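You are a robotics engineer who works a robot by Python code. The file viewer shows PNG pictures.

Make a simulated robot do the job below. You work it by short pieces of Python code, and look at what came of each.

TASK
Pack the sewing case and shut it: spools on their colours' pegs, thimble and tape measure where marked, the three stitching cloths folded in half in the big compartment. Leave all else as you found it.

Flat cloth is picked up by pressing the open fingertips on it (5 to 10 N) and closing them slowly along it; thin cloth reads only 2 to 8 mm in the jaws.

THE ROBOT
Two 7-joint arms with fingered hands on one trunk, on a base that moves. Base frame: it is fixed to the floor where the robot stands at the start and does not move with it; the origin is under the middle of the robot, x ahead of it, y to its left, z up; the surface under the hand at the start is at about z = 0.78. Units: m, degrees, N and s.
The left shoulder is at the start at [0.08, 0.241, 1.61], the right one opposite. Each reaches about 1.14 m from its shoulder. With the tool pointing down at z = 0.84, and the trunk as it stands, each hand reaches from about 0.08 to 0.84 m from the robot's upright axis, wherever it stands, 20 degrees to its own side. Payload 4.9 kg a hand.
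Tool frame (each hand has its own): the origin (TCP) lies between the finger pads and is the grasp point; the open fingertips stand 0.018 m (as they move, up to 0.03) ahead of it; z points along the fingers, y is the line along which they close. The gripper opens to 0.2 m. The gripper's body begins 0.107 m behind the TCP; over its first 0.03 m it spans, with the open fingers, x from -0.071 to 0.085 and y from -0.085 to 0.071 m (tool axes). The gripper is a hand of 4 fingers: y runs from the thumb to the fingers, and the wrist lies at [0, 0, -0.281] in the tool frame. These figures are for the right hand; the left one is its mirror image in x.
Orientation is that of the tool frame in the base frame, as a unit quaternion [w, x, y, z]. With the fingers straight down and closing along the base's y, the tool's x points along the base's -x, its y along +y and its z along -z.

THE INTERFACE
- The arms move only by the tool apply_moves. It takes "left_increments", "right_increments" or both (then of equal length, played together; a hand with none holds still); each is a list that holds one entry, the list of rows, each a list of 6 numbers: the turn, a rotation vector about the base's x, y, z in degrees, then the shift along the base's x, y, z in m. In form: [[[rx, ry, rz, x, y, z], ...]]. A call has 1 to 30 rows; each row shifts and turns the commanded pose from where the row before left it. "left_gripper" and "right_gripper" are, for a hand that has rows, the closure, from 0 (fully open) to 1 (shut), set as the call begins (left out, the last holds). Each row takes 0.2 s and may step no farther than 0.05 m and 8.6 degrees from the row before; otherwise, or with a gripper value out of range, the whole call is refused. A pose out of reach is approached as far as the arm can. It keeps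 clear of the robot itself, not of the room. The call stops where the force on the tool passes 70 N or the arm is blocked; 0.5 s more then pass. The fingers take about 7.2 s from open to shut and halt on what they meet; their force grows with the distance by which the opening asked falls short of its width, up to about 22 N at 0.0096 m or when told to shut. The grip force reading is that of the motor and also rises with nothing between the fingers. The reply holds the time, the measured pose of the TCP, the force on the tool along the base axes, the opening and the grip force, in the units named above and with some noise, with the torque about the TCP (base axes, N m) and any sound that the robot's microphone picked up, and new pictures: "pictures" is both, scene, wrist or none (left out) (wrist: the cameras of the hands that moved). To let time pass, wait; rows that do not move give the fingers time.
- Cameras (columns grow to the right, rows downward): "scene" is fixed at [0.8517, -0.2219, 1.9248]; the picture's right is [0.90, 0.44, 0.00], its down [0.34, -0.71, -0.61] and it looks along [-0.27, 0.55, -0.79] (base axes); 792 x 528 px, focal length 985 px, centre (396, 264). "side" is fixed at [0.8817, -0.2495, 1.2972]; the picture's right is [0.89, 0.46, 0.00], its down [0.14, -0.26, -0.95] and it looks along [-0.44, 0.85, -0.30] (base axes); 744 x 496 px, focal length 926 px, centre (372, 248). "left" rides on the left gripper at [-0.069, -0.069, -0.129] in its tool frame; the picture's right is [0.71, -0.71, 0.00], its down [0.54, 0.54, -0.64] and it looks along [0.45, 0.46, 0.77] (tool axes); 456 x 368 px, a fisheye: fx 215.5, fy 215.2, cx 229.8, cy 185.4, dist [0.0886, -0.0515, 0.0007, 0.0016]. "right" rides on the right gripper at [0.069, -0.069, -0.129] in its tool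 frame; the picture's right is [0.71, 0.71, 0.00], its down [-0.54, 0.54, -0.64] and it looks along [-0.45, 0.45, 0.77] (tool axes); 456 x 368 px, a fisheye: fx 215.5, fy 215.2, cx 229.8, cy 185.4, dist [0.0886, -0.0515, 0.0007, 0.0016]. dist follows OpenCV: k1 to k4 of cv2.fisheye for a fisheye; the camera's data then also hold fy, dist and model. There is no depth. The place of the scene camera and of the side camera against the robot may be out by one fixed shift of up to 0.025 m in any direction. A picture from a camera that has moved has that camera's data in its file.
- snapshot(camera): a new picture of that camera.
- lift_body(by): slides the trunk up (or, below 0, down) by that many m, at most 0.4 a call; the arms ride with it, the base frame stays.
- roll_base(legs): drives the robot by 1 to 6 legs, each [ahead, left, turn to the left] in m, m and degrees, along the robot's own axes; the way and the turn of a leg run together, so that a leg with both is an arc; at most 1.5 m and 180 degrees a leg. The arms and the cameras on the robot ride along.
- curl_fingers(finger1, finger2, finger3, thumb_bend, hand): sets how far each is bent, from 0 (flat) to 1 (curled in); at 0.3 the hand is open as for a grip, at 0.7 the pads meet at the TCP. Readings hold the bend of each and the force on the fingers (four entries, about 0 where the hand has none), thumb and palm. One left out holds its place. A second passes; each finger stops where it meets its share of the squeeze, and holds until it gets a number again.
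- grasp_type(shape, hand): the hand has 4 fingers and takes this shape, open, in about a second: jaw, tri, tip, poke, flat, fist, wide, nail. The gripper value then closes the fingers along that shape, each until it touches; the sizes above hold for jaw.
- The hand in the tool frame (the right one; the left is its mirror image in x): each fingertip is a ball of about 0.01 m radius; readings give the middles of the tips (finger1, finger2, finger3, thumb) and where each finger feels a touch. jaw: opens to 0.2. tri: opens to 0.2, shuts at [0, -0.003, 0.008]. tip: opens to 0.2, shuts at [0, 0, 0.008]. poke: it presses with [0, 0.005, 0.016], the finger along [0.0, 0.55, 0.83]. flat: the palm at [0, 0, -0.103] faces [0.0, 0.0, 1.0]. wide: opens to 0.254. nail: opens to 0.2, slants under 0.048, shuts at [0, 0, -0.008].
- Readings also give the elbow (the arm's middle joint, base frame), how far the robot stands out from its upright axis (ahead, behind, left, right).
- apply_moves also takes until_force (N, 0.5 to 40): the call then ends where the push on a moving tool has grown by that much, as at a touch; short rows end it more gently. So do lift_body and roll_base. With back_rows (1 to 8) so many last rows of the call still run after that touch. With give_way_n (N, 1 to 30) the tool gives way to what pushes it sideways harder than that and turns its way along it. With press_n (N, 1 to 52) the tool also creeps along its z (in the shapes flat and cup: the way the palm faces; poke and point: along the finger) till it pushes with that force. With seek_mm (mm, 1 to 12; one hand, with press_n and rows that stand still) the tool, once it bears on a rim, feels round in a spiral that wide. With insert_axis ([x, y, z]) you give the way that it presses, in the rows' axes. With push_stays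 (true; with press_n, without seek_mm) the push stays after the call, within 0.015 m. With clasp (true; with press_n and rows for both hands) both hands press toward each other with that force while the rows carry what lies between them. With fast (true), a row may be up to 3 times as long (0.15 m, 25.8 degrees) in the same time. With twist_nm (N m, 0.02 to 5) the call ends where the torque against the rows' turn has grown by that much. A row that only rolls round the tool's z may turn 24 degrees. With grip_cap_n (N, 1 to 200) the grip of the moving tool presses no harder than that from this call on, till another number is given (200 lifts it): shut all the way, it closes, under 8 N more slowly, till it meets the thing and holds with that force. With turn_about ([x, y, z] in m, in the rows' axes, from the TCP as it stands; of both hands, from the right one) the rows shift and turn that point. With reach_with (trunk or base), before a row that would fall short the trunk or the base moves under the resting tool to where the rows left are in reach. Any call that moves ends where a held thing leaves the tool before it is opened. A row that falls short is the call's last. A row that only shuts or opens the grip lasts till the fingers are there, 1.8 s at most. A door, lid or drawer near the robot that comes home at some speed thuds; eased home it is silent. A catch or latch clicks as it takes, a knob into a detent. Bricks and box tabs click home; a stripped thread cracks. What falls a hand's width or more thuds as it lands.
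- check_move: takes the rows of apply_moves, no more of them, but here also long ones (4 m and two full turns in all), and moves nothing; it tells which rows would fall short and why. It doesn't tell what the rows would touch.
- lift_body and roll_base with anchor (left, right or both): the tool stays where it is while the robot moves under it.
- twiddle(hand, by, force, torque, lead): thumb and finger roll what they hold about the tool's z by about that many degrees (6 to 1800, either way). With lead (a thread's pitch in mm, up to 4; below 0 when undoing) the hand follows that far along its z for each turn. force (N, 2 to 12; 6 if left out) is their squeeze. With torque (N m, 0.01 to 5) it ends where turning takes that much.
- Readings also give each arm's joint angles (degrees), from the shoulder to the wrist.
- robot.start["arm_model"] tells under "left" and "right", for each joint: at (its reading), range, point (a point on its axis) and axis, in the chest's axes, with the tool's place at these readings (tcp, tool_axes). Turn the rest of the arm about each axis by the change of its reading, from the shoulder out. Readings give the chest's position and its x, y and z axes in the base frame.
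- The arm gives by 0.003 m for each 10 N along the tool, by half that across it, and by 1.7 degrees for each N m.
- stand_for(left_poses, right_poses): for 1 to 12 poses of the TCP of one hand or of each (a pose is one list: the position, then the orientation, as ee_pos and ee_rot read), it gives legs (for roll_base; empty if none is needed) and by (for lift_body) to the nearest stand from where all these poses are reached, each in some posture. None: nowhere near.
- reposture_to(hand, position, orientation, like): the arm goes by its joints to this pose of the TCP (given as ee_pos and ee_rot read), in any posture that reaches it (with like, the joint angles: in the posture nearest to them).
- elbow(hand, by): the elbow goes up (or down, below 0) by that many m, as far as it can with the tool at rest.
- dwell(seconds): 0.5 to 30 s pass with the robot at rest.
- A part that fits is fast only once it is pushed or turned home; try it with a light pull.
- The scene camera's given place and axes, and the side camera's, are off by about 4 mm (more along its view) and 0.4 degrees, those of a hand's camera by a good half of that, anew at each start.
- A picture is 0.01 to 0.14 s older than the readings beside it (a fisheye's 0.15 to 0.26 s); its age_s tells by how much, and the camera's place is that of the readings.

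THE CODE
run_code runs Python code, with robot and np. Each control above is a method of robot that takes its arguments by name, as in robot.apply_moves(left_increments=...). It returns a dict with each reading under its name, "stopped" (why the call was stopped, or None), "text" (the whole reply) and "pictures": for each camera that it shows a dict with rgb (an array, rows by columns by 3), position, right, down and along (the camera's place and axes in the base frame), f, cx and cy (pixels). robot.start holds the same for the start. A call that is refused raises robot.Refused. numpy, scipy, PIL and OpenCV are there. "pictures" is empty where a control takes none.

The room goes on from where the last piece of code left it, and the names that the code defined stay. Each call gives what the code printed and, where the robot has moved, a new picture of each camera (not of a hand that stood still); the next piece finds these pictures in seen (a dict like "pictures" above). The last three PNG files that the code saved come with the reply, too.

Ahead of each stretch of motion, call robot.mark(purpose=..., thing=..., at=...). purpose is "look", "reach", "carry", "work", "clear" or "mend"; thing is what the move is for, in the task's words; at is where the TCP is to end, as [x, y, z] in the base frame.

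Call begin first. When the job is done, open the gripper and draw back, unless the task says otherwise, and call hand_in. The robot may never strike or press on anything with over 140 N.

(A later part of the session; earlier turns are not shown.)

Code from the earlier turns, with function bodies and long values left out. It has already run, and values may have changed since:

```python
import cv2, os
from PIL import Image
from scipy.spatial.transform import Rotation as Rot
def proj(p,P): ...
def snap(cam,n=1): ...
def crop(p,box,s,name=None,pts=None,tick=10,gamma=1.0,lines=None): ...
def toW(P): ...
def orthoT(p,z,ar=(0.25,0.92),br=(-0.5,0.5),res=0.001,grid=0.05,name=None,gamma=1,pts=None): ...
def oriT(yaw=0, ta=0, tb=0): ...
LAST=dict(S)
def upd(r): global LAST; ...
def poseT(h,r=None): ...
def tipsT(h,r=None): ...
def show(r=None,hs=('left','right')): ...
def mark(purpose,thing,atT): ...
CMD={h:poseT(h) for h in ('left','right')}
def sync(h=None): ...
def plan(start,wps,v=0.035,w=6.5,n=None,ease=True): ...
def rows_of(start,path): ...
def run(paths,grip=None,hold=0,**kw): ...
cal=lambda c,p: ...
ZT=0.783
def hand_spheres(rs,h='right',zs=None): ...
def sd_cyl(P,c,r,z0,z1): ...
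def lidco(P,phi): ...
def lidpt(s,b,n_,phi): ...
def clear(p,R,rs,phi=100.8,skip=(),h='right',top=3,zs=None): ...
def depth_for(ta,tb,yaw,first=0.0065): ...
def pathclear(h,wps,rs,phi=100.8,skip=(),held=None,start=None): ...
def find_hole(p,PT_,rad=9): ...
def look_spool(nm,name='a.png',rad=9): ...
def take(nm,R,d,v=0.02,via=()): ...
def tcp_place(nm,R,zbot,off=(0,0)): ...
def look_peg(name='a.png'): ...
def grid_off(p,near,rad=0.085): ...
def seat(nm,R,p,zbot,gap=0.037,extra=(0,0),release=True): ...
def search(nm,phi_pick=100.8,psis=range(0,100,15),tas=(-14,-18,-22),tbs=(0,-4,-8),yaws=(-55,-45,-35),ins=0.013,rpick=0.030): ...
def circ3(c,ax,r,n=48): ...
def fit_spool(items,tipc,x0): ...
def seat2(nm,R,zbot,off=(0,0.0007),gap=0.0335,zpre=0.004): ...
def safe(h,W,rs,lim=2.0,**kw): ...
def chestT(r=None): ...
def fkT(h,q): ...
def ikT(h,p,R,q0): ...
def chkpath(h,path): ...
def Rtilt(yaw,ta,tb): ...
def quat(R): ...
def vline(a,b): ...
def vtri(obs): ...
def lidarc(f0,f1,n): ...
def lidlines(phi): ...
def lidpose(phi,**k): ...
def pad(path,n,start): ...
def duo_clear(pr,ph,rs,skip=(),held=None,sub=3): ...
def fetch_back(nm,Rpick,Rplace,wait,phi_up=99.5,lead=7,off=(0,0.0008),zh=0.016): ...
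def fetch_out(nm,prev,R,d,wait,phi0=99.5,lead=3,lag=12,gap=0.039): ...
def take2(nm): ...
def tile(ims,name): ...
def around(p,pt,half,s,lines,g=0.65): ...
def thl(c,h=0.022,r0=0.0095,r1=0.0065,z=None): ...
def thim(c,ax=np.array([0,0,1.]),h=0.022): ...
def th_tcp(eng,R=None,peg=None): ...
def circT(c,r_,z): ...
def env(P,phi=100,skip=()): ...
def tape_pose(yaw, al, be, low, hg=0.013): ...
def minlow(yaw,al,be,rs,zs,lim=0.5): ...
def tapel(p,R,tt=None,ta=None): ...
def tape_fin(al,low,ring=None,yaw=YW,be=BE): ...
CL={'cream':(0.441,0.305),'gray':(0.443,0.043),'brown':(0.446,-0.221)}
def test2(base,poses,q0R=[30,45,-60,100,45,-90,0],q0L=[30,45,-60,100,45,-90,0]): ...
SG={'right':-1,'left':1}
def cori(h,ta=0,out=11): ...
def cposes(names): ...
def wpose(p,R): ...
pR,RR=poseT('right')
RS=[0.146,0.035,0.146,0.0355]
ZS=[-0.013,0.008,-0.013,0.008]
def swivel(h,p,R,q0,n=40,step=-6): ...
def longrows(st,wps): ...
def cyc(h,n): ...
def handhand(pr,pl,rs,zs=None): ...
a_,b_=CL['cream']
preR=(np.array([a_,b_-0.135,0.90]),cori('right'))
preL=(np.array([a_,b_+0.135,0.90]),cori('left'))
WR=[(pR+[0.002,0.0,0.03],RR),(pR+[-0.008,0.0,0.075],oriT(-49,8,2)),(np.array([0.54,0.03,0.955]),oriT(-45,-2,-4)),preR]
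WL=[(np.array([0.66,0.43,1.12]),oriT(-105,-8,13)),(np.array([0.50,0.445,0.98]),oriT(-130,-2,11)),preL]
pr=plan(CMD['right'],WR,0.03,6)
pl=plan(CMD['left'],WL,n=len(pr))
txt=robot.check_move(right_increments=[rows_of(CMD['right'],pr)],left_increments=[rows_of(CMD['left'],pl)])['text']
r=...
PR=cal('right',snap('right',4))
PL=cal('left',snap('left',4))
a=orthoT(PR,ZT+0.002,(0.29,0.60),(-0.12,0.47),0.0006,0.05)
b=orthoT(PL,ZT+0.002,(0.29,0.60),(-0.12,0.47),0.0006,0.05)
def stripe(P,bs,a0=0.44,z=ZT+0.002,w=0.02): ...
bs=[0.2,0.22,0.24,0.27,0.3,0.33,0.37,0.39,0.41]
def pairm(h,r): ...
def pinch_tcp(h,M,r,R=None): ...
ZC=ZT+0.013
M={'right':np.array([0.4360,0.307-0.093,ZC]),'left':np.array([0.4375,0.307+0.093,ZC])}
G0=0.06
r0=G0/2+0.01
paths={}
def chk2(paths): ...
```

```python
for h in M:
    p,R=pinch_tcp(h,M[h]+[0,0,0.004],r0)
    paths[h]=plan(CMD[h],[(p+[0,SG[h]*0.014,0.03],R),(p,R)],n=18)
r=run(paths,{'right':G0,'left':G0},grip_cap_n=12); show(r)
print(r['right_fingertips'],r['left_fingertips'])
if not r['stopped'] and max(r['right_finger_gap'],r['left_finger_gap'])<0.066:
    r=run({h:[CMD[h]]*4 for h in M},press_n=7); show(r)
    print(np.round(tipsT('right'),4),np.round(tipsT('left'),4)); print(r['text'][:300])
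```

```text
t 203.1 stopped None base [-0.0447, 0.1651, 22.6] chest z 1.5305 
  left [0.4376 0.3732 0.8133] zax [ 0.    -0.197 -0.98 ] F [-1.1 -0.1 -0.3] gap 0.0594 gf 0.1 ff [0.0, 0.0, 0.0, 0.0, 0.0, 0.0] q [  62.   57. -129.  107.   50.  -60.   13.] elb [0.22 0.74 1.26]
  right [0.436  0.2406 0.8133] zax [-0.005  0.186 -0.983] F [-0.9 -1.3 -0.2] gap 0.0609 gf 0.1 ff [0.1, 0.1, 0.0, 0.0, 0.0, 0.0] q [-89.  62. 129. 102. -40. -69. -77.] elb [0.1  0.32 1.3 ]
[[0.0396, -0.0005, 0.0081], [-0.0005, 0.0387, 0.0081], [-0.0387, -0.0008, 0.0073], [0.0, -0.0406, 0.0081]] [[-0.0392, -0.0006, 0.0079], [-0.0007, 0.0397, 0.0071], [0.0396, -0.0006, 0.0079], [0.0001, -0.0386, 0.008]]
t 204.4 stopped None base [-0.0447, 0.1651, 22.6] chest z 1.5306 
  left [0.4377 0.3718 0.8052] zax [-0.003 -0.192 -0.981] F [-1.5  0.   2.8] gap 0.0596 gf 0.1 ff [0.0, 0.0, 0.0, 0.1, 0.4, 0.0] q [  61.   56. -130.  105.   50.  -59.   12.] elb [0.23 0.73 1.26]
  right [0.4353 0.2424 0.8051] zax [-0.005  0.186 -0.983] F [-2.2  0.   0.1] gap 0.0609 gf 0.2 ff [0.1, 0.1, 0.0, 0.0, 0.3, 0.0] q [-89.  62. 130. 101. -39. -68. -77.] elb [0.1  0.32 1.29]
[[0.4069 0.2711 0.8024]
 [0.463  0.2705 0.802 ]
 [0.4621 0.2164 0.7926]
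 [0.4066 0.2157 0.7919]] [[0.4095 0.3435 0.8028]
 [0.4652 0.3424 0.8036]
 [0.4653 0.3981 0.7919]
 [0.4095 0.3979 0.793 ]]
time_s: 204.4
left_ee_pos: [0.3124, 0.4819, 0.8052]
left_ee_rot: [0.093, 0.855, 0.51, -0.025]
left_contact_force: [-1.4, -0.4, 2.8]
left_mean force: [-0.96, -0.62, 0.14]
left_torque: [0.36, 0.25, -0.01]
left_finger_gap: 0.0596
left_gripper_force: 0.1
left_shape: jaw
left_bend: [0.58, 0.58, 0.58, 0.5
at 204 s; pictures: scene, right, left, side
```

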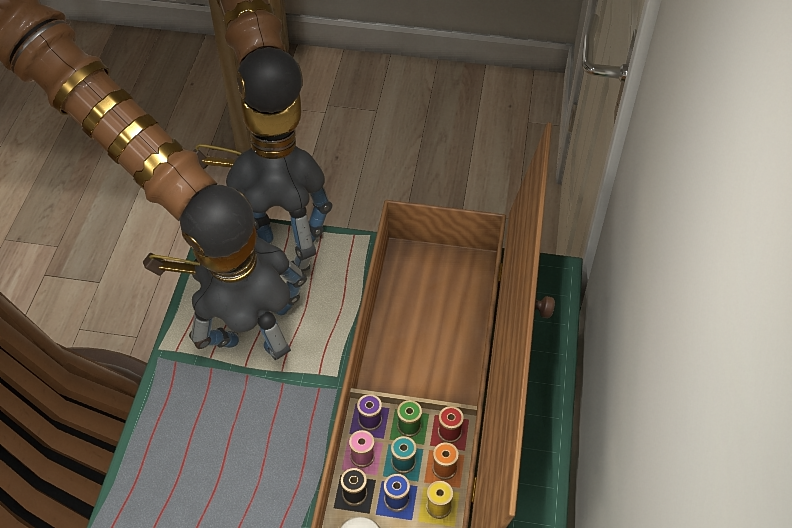

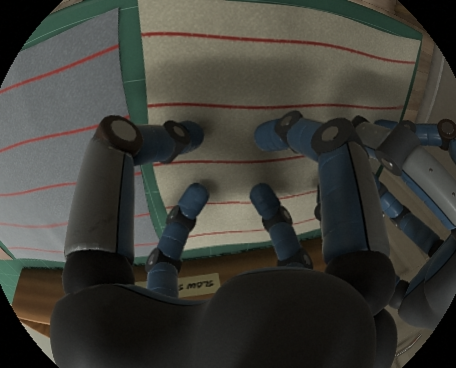

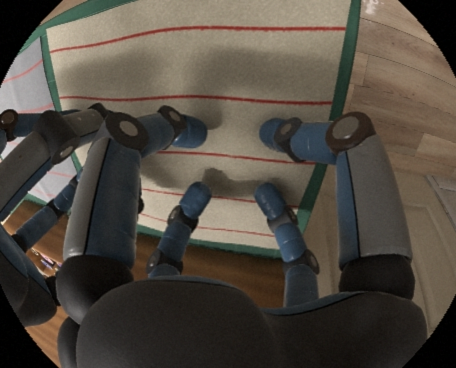

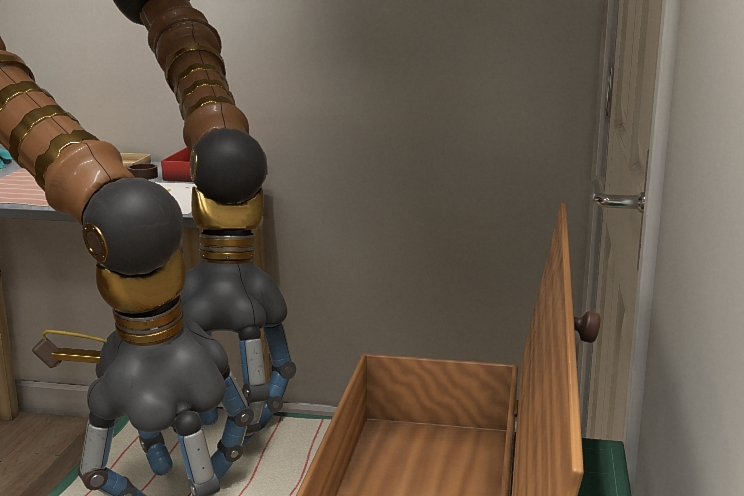

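```python
r=run({h:[CMD[h]]*4 for h in M},press_n=7); show(r)
print(np.round(tipsT('right'),4),np.round(tipsT('left'),4)); print(r['left_mean force'],r['right_mean force']); print(r['text'])
```

```text
t 205.7 stopped None base [-0.0447, 0.165, 22.6] chest z 1.5306 
  left [0.4378 0.3718 0.805 ] zax [-0.001 -0.189 -0.982] F [-1.4 -0.2  7.7] gap 0.0601 gf 0.0 ff [0.1, 0.0, 0.5, 0.0, 0.6, 0.0] q [  61.   56. -129.  105.   50.  -60.   13.] elb [0.23 0.73 1.26]
  right [0.4357 0.2423 0.8046] zax [-0.005  0.182 -0.983] F [-4.7 -0.7  8.7] gap 0.0605 gf 0.0 ff [0.0, 0.1, 0.1, 0.0, 7.4, 0.0] q [-89.  62. 129. 101. -40. -68. -76.] elb [0.1  0.32 1.29]
[[0.4073 0.2709 0.8018]
 [0.4634 0.2704 0.8014]
 [0.4625 0.2162 0.7922]
 [0.407  0.2155 0.7916]] [[0.4097 0.3434 0.8025]
 [0.4654 0.3424 0.8034]
 [0.4653 0.3982 0.7918]
 [0.4095 0.3978 0.7928]]
[-1.72, -0.22, 6.25] [-3.56, -1.83, 6.05]
time_s: 205.7
left_ee_pos: [0.3125, 0.4819, 0.805]
left_ee_rot: [0.092, 0.854, 0.511, -0.024]
left_contact_force: [-1.3, -0.6, 7.7]
left_mean force: [-1.72, -0.22, 6.25]
left_torque: [0.42, 0.19, 0.04]
left_finger_gap: 0.0601
left_gripper_force: 0.0
left_shape: jaw
left_bend: [0.58, 0.58, 0.58, 0.58]
left_finger forces: [0.1, 0.0, 0.5, 0.0, 0.6, 0.0]
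left_fingertips: [[-0.0392, -0.0006, 0.0079], [-0.0007, 0.0397, 0.0071], [0.0396, -0.0006, 0.0079], [-0.0002, -0.0397, 0.0071]]
left_touch: [-, -, [0.0388, -0.0056, 0.0203], [0.006, -0.0411, 0.0187]]
left_joint angles: [60.9, 56.0, -129.4, 105.2, 49.5, -59.6, 12.7]
left_elbow: [0.006, 0.767, 1.259]
right_ee_pos: [0.3477, 0.3573, 0.8046]
right_ee_rot: [-0.049, 0.243, 0.966, 0.077]
right_contact_force: [-4.3, -2.0, 8.7]
right_mean force: [-3.56, -1.83, 6.05]
right_torque: [-0.24, -0.37, -0.13]
right_finger_gap: 0.0605
right_gripper_force: 0.0
right_shape: jaw
right_bend: [0.58, 0.58, 0.58, 0.58]
right_finger forces: [0.0, 0.1, 0.1, 0.0, 7.4, 0.0]
right_fingertips: [[0.0396, -0.0005, 0.0081], [-0.0005, 0.0387, 0.0081], [-0.0387, -0.0008, 0.0073], [0.0, -0.0406, 0.0081]]
right_touch: [-, -, -, [-0.0062, -0.042, 0.0191]]
right_joint angles: [-88.9, 61.5, 129.4, 100.9, -39.7, -68.1, -76.1]
right_elbow: [0.008, 0.338, 1.294]
left joints allow a turn about the tool's z of: [210.0, -190.0]
right joints allow a turn about the tool's z of: [270.0, -120.0]
trunk travel left (down, up): [-0.548, 0.292]
robot x, y, heading: [-0.0447, 0.165, 22.6]
stands out: [0.53, 0.3, 0.62, 0.33]
chest position: [-0.0482, 0.1682, 1.5306]
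chest axes: [[0.9244, 0.3813, -0.0017], [-0.3813, 0.9244, -0.0022], [0.0007, 0.0026, 1.0]]
at 206 s; pictures: scene, side
```

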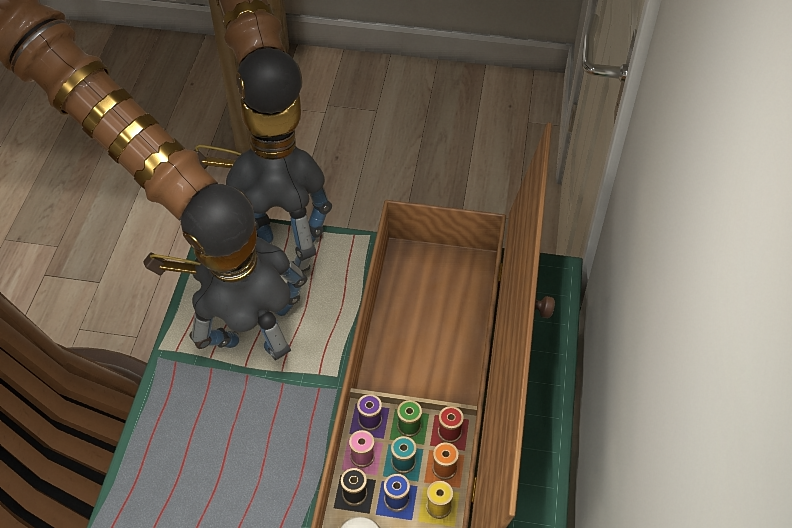

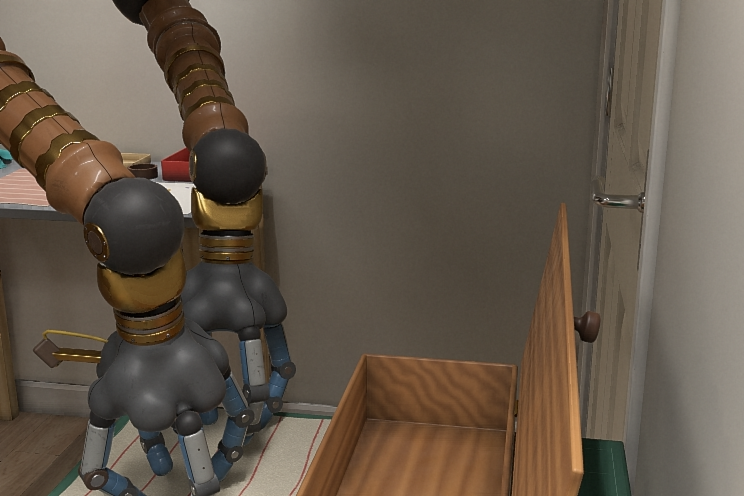

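```python
def close_step(g0,g1,n=4,dta=None,press=7,**kw):
    sync(); paths={}
    for h in ('right','left'):
        p,R=CMD[h]; Mm=p+R.apply(pairm(h,g0/2+0.01)); R2=Rot.from_rotvec([0,np.radians((dta or {}).get(h,0)),0])*R
        p2=Mm-R2.apply(pairm(h,max(g1,0.012)/2+0.01)); k=n-1
        paths[h]=[(p+(p2-p)*min((i+1)/k,1),R2) for i in range(n)]
    r=run(paths,{'right':g1,'left':g1},press_n=press,**kw); show(r)
    print(np.round(tipsT('right'),4)[2:].tolist(),np.round(tipsT('left'),4)[2:].tolist()); print(r['right_touch'],r['left_touch']); return r
def handviews(name='a.png',box=(130,70,330,250),s=3,g=0.8):
    global PR,PL
    PR=cal('right',snap('right',3)); PL=cal('left',snap('left',3))
    Image.fromarray(np.hstack([crop(PR,box,s,gamma=g,tick=0),crop(PL,box,s,gamma=g,tick=0)])).save(name)
mark('work','cream stitching cloth',poseT('right')[0])
r=close_step(0.06,0.036,dta={'right':0.4})
handviews()
```

```text
t 207.0 stopped stopped in row 4 (right hand): the held thing left the tool; the commanded pose is now the measured one base [-0.0446, 0.1651, 22.6] chest z 1.5305 
  left [0.4383 0.3788 0.8005] zax [ 0.002 -0.196 -0.981] F [-2.1 -0.7 -1.4] gap 0.0349 gf 12.2 ff [0.0, 0.1, 0.0, 0.1, 0.1, 0.1] q [  62.   56. -130.  105.   50.  -58.   12.] elb [0.22 0.74 1.26]
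  right [0.4366 0.2349 0.8015] zax [-0.008  0.188 -0.982] F [0.6 1.  0.4] gap 0.0395 gf 12.0 ff [0.0, 0.1, 0.1, 0.0, 0.1, 0.1] q [-88.  61. 130. 101. -39. -69. -77.] elb [0.11 0.32 1.29]
[[0.4529, 0.2191, 0.7933], [0.4189, 0.219, 0.7925]] [[0.4475, 0.3882, 0.798], [0.4256, 0.3906, 0.7945]]
Traceback (most recent call last):
  File "code114", line 14, in <module>
    r=close_step(0.06,0.036,dta={'right':0.4})
  File "code114", line 8, in close_step
    print(np.round(tipsT('right'),4)[2:].tolist(),np.round(tipsT('left'),4)[2:].tolist()); print(r['right_touch'],r['left_touch']); return r
                                                                                                 ~^^^^^^^^^^^^^^^
KeyError: 'right_touch'
at 207 s; pictures: scene, right, left, side
```

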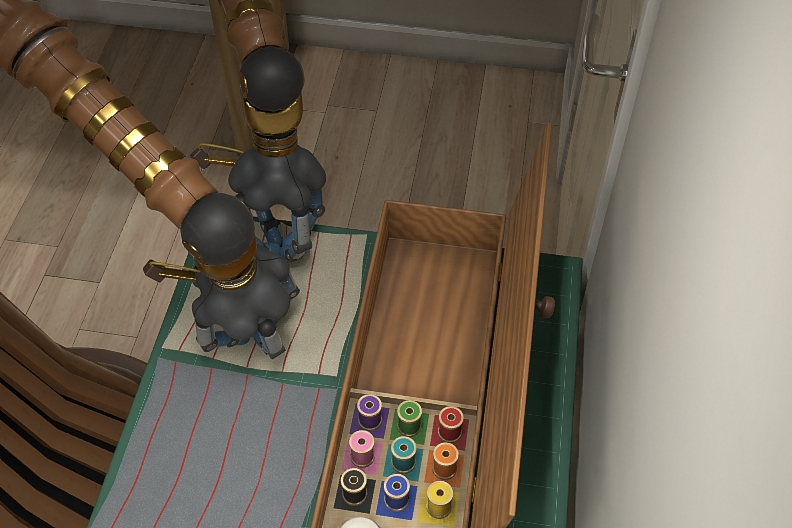

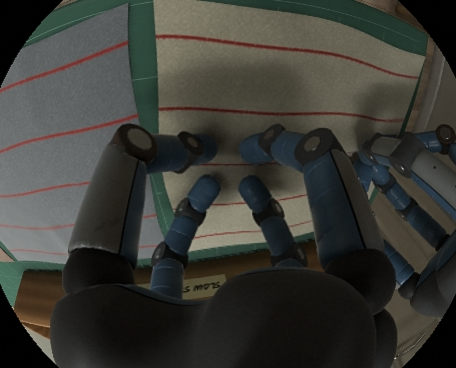

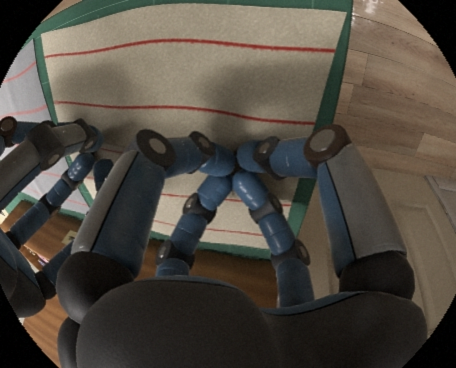

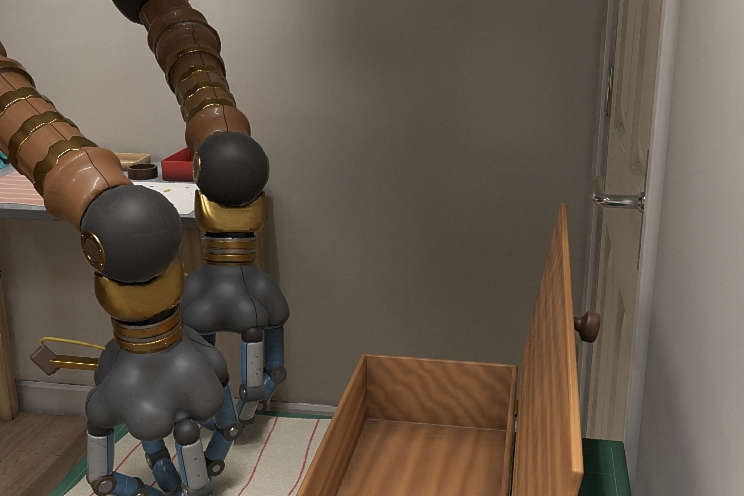

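```python
print(LAST['text'])
handviews(box=(150,90,310,240),s=4)
print(np.round(tipsT('right'),4),np.round(tipsT('left'),4))
S=cal('scene',snap('scene',3)); crop(S,(140,190,400,400),4,'b.png',tick=0)
```

```text
time_s: 207.0
left_ee_pos: [0.311, 0.4888, 0.8005]
left_ee_rot: [0.096, 0.855, 0.51, -0.023]
left_contact_force: [-1.8, -1.3, -1.4]
left_torque: [0.18, -0.22, -0.02]
left_finger_gap: 0.0349
left_gripper_force: 12.2
left_shape: jaw
left_bend: [0.72, 0.71, 0.71, 0.64]
left_finger forces: [0.0, 0.1, 0.0, 0.1, 0.1, 0.1]
left_fingertips: [[-0.012, 0.0001, 0.0008], [-0.0002, 0.013, 0.0009], [0.0133, -0.0004, 0.0006], [0.0, -0.018, 0.0035]]
left_joint angles: [61.7, 56.3, -129.9, 104.8, 49.9, -58.4, 11.6]
left_elbow: [0.001, 0.769, 1.26]
right_ee_pos: [0.3507, 0.3505, 0.8015]
right_ee_rot: [-0.052, 0.244, 0.965, 0.079]
right_contact_force: [0.3, 1.1, 0.4]
right_torque: [-0.43, 0.16, -0.03]
right_finger_gap: 0.0395
right_gripper_force: 12.0
right_shape: jaw
right_bend: [0.66, 0.66, 0.66, 0.62]
right_finger forces: [0.0, 0.1, 0.1, 0.0, 0.1, 0.1]
right_fingertips: [[0.0228, 0.0002, 0.0051], [-0.0003, 0.0231, 0.0062], [-0.0236, -0.0005, 0.0049], [0.0002, -0.0248, 0.006]]
right_joint angles: [-88.5, 60.8, 129.7, 101.2, -38.6, -69.0, -77.2]
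right_elbow: [0.011, 0.336, 1.289]
left joints allow a turn about the tool's z of: [210.0, -200.0]
right joints allow a turn about the tool's z of: [270.0, -120.0]
trunk travel left (down, up): [-0.548, 0.292]
robot x, y, heading: [-0.0446, 0.1651, 22.6]
stands out: [0.53, 0.3, 0.62, 0.33]
chest position: [-0.0466, 0.1693, 1.5305]
chest axes: [[0.9244, 0.3813, -0.0029], [-0.3814, 0.9244, -0.0024], [0.0018, 0.0034, 1.0]]
stopped in row 4 (right hand): the held thing left the tool; the commanded pose is now the measured one
[[0.4206 0.2519 0.7997]
 [0.4532 0.2519 0.7983]
 [0.4529 0.2191 0.7933]
 [0.4189 0.219  0.7925]] [[0.4299 0.3703 0.8014]
 [0.4474 0.3695 0.8015]
 [0.4475 0.3882 0.798 ]
 [0.4256 0.3906 0.7945]]
at 207 s; pictures: a.png, b.png
```

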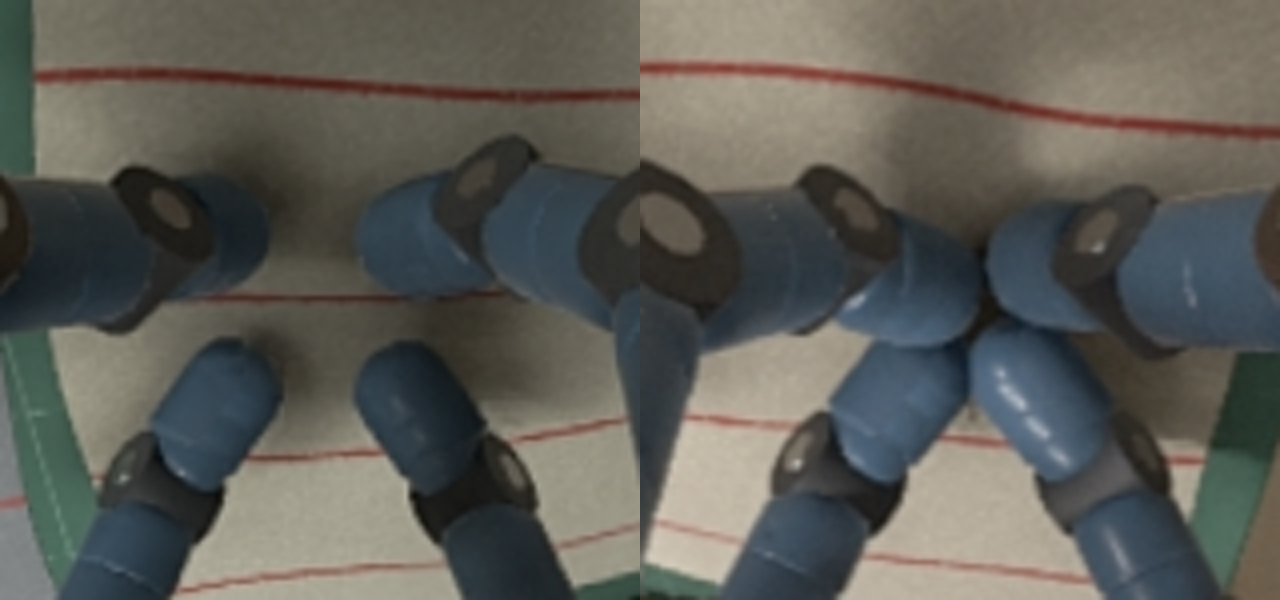

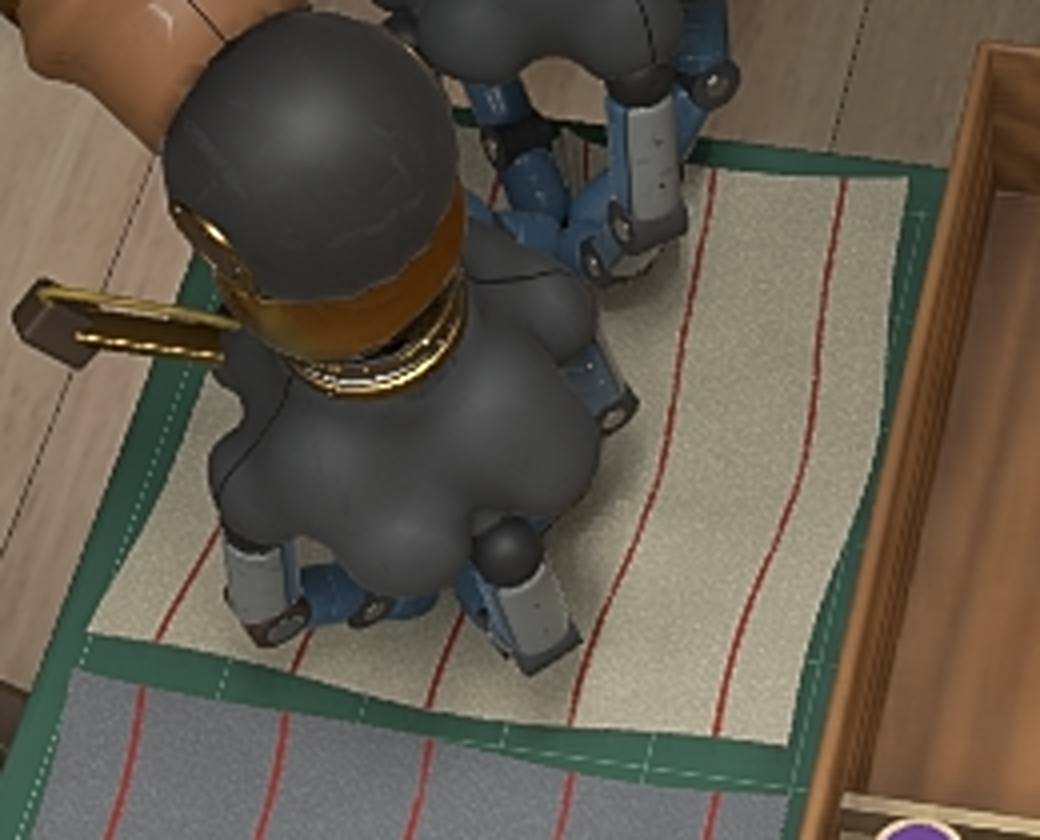

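```python
r=upd(robot.dwell(seconds=0.5)); show(r); print(r['right_fingertips'],r['left_fingertips'],r.get('right_touch'),r.get('left_touch'))
handviews(box=(150,90,310,240),s=4)
a=orthoT(PR,ZT+0.002,(0.29,0.60),(0.13,0.47),0.0006,0.05); b=orthoT(PL,ZT+0.002,(0.29,0.60),(0.13,0.47),0.0006,0.05)
S=cal('scene',snap('scene',3)); D_=cal('side',snap('side',3)); c=orthoT(S,ZT+0.002,(0.29,0.60),(0.13,0.47),0.0006,0.05); d=orthoT(D_,ZT+0.002,(0.29,0.60),(0.13,0.47),0.0006,0.05)
Image.fromarray(np.vstack([np.hstack([a,b]),np.hstack([c,d])])).save('b.png')
```

```text
t 207.7 stopped None base [-0.0447, 0.1651, 22.6] chest z 1.5307 
  left [0.4385 0.3782 0.8015] zax [ 0.002 -0.196 -0.981] F [-1.4 -1.9  2.2] gap 0.0347 gf 0.0 ff [0.0, 0.0, 0.0, 0.1, 2.1, 0.0] q [  62.   56. -130.  105.   50.  -58.   12.] elb [0.22 0.74 1.26]
  right [0.4365 0.2353 0.8021] zax [-0.008  0.188 -0.982] F [-0.9  1.8  4.1] gap 0.0359 gf 0.0 ff [0.0, 0.0, 0.0, 0.1, 1.8, 0.0] q [-89.  61. 130. 101. -39. -69. -77.] elb [0.11 0.32 1.29]
[[0.0273, -0.0002, 0.0078], [0.0002, 0.0262, 0.0086], [-0.0259, 0.0007, 0.0068], [-0.0009, -0.0249, 0.0069]] [[-0.0243, 0.0001, 0.0067], [0.0002, 0.026, 0.0072], [0.0251, 0.0, 0.007], [-0.0001, -0.0241, 0.0052]] [None, None, None, [-0.0055, -0.0264, 0.0179]] [None, None, None, [0.006, -0.0241, 0.0179]]
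at 208 s; pictures: scene, left, side, a.png, b.png
```

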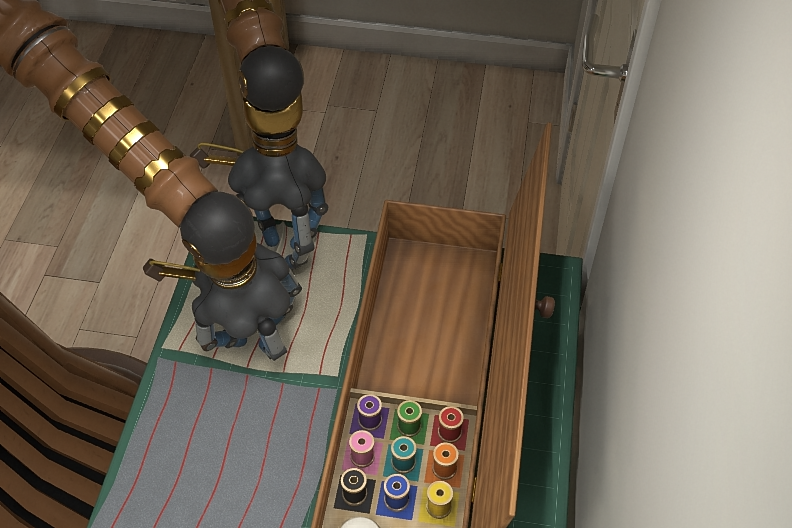

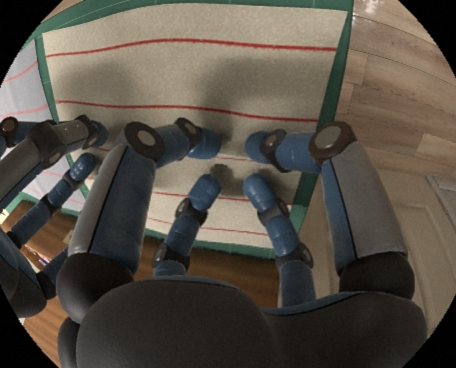

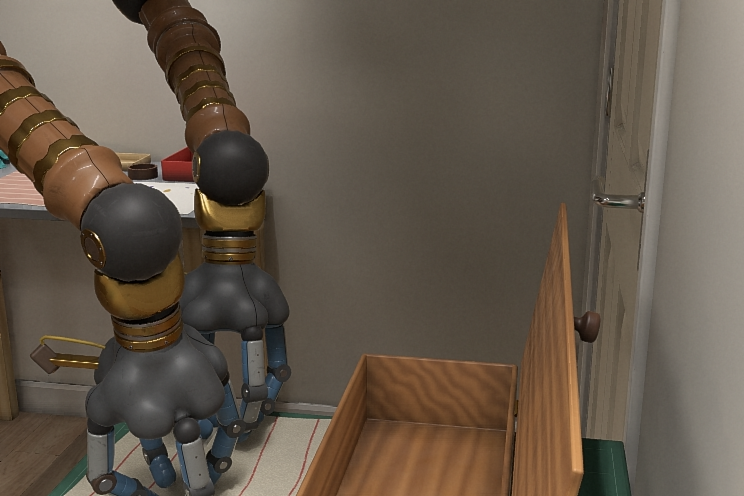

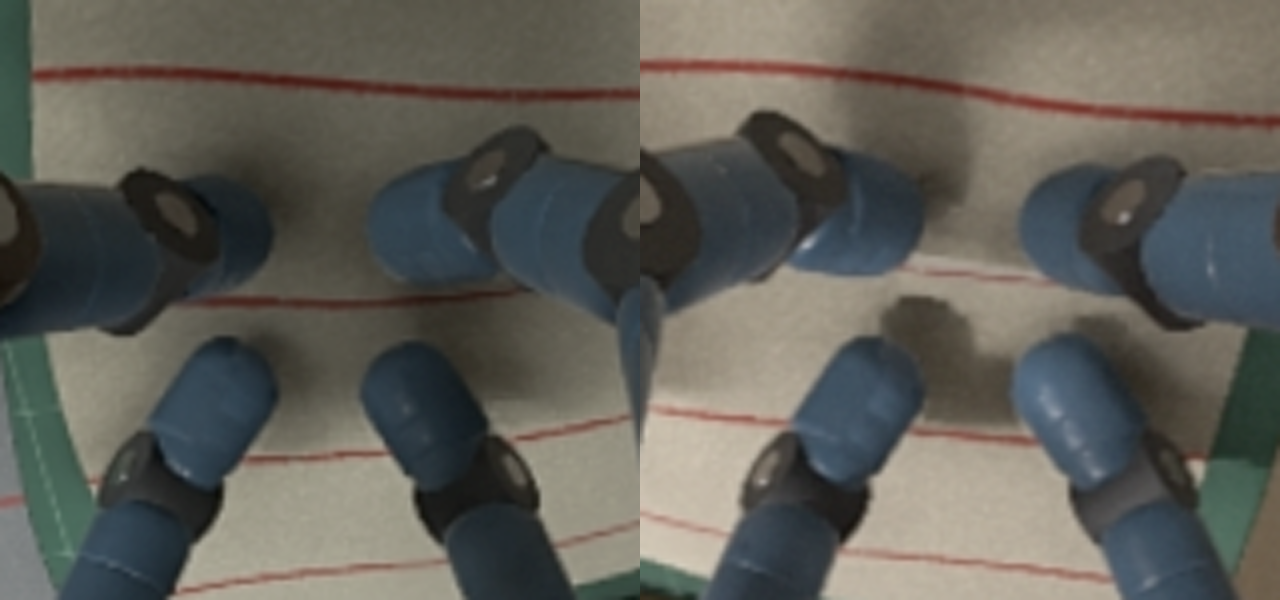

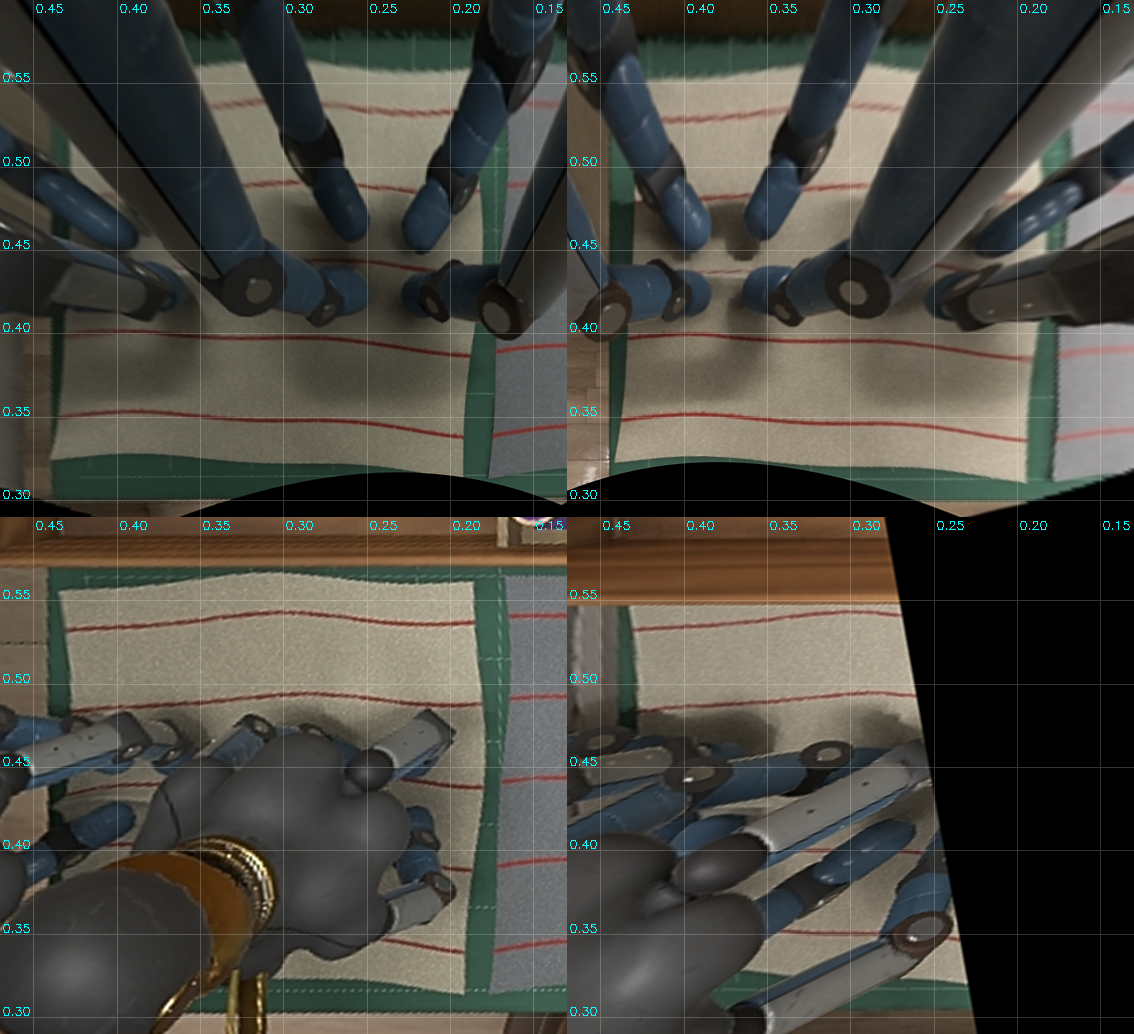

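```python
sync(); h='right'
Rr=Rot.from_rotvec([0,np.radians(0.7),0])*CMD[h][1]
G1=0.068; r1=G1/2+0.01
Mr=np.array([0.4375,0.2125,0.7935])
p1,_=pinch_tcp(h,Mr,r1,Rr); p0,R0=CMD[h]
print(p0,p1,handhand([(p1,Rr)],[CMD['left']],[r1]*4))
mark('mend','cream stitching cloth',p1)
r=run({h:[(p0+[0,0,0.004],R0),(p0+[0,0,0.007],R0)]})
r=run({h:plan(CMD[h],[(p1+[0,0,0.003],Rr),(p1,Rr)],n=5)},{h:G1}); show(r,(h,))
r=run({h:[CMD[h]]*5},press_n=9); show(r); print(np.round(tipsT('right'),4),r.get('right_touch'),r.get('left_touch'))
handviews(box=(150,90,310,240),s=4)
```

```text
[0.4365 0.2353 0.8021] [0.4378 0.2416 0.8072] 20.9
t 210.3 stopped None base [-0.0447, 0.1651, 22.6] chest z 1.5307 
  right [0.4376 0.241  0.8059] zax [-0.018  0.187 -0.982] F [ 0.1 -0.2  0.4] gap 0.0685 gf 0.2 ff [0.0, 0.0, 0.0, 0.0, 0.0, 0.1] q [-88.  61. 129. 101. -40. -69. -76.] elb [0.11 0.32 1.29]
t 211.8 stopped None base [-0.0447, 0.1651, 22.6] chest z 1.5306 
  left [0.4384 0.3782 0.8038] zax [-0.    -0.195 -0.981] F [-0.8 -2.   6.7] gap 0.0351 gf 0.1 ff [0.0, 0.1, 0.0, 0.0, 6.1, 0.1] q [  62.   56. -130.  105.   50.  -59.   12.] elb [0.22 0.74 1.26]
  right [0.438  0.2412 0.8052] zax [-0.012  0.177 -0.984] F [-0.5 -0.8 10.9] gap 0.0674 gf 0.0 ff [0.0, 0.1, 2.7, 0.0, 2.6, 0.1] q [-89.  61. 129. 101. -40. -69. -75.] elb [0.11 0.32 1.29]
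[[0.4073 0.2724 0.8032]
 [0.4679 0.2728 0.802 ]
 [0.4678 0.2127 0.7919]
 [0.4079 0.2128 0.7927]] [None, None, [-0.0411, -0.0054, 0.0184], [-0.0063, -0.0467, 0.0185]] [None, None, None, [0.0061, -0.0298, 0.0201]]
at 212 s; pictures: scene, right, side, a.png
```

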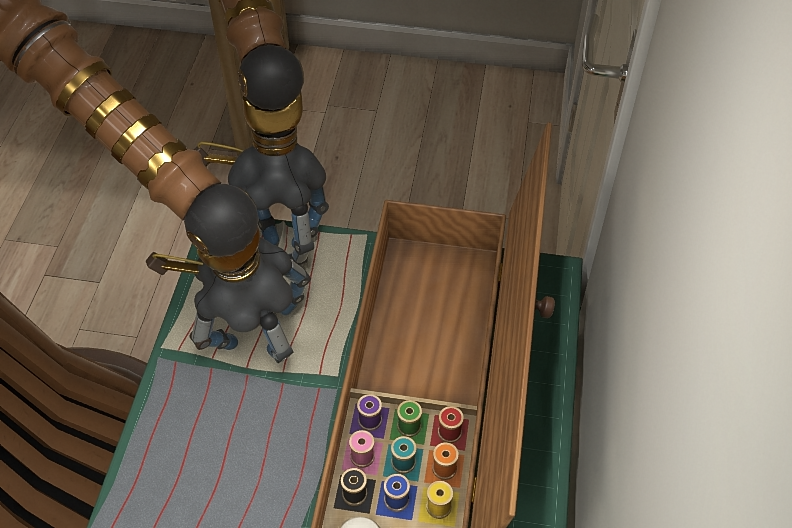

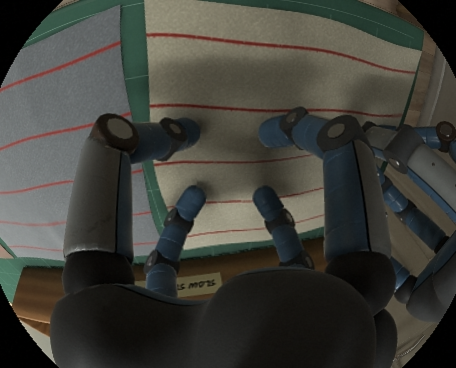

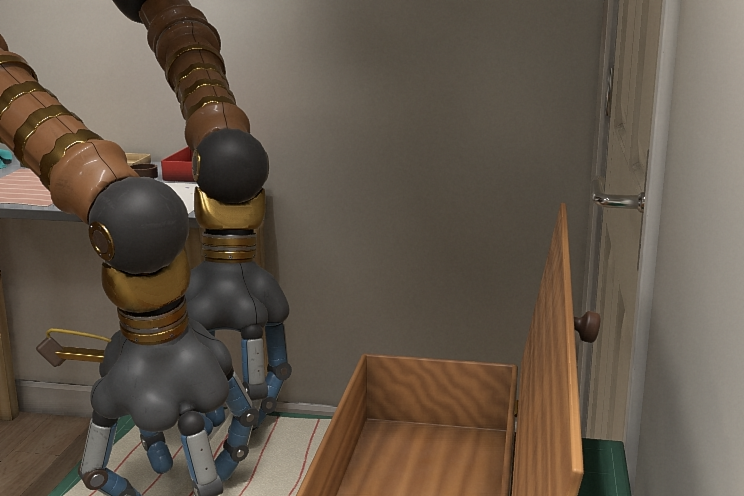

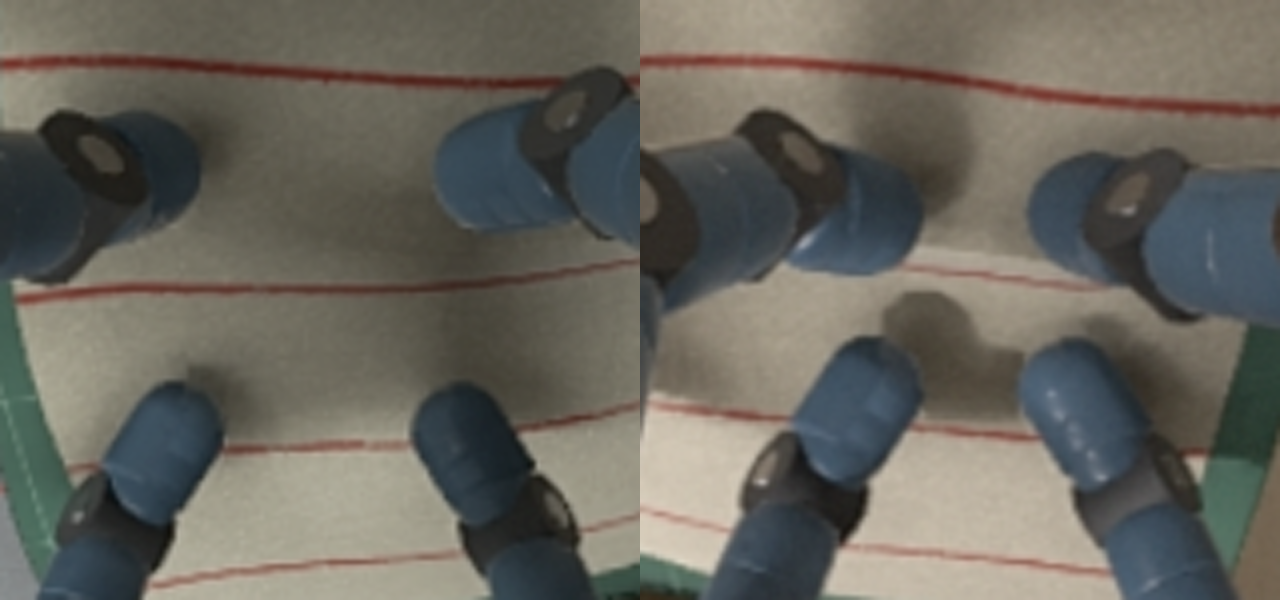

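```python
def close_all(g0s,ks,n,dta=None,press=9,g1=0.0,**kw):
    sync(); paths={}
    for h in g0s:
        p,R=CMD[h]; Mm=p+R.apply(pairm(h,g0s[h]/2+0.01)); R2=Rot.from_rotvec([0,np.radians((dta or {}).get(h,0)),0])*R
        p2=Mm-R2.apply(pairm(h,max(g1,0.012)/2+0.01)); k=ks[h]
        paths[h]=[(p+(p2-p)*min((i+1)/k,1),R2) for i in range(n)]
    r=run(paths,{h:g1 for h in g0s},press_n=press,**kw); show(r)
    for h in g0s: print(h,r[h+'_fingertips'],np.round(tipsT(h),4)[2:].tolist(),r.get(h+'_touch'))
    return r
mark('work','cream stitching cloth',poseT('right')[0]+[0,-0.018,-0.004])
r=close_all({'right':0.068,'left':0.035},{'right':9,'left':4},13,dta={'left':0.8},grip_cap_n=7)
handviews(box=(150,90,310,240),s=4)
S=cal('scene',snap('scene',3)); crop(S,(140,190,400,400),4,'b.png',tick=0);
```

```text
t 214.9 stopped None base [-0.0447, 0.165, 22.6] chest z 1.5307 
  left [0.4383 0.3873 0.8028] zax [-0.015 -0.193 -0.981] F [-1.5  0.6  8.7] gap 0.0 gf 6.8 ff [0.0, 0.1, 0.2, 0.0, 0.0, 0.1] q [  62.   57. -130.  104.   52.  -59.   10.] elb [0.22 0.74 1.26]
  right [0.4368 0.2193 0.8047] zax [-0.023  0.179 -0.984] F [-3.1 -6.4 14.8] gap 0.0 gf 0.0 ff [0.0, 0.0, 0.0, 0.0, 15.9, 0.1] q [-88.  60. 129. 102. -39. -71. -77.] elb [0.11 0.32 1.28]
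right [[0.0111, 0.0021, 0.0141], [-0.0009, 0.011, 0.0133], [-0.0148, 0.001, 0.0109], [0.0, -0.0086, 0.0127]] [[0.4476, 0.2117, 0.792], [0.4303, 0.2157, 0.7913]] [None, None, None, [-0.004, -0.0101, 0.0205]]
left [[-0.0095, 0.0016, 0.0126], [0.0003, 0.0125, 0.0113], [0.0109, 0.0034, 0.0105], [-0.0008, -0.0105, 0.0098]] [[0.4482, 0.3905, 0.7913], [0.4301, 0.3921, 0.792]] None
at 216 s; pictures: scene, right, left, side, a.png, b.png
```

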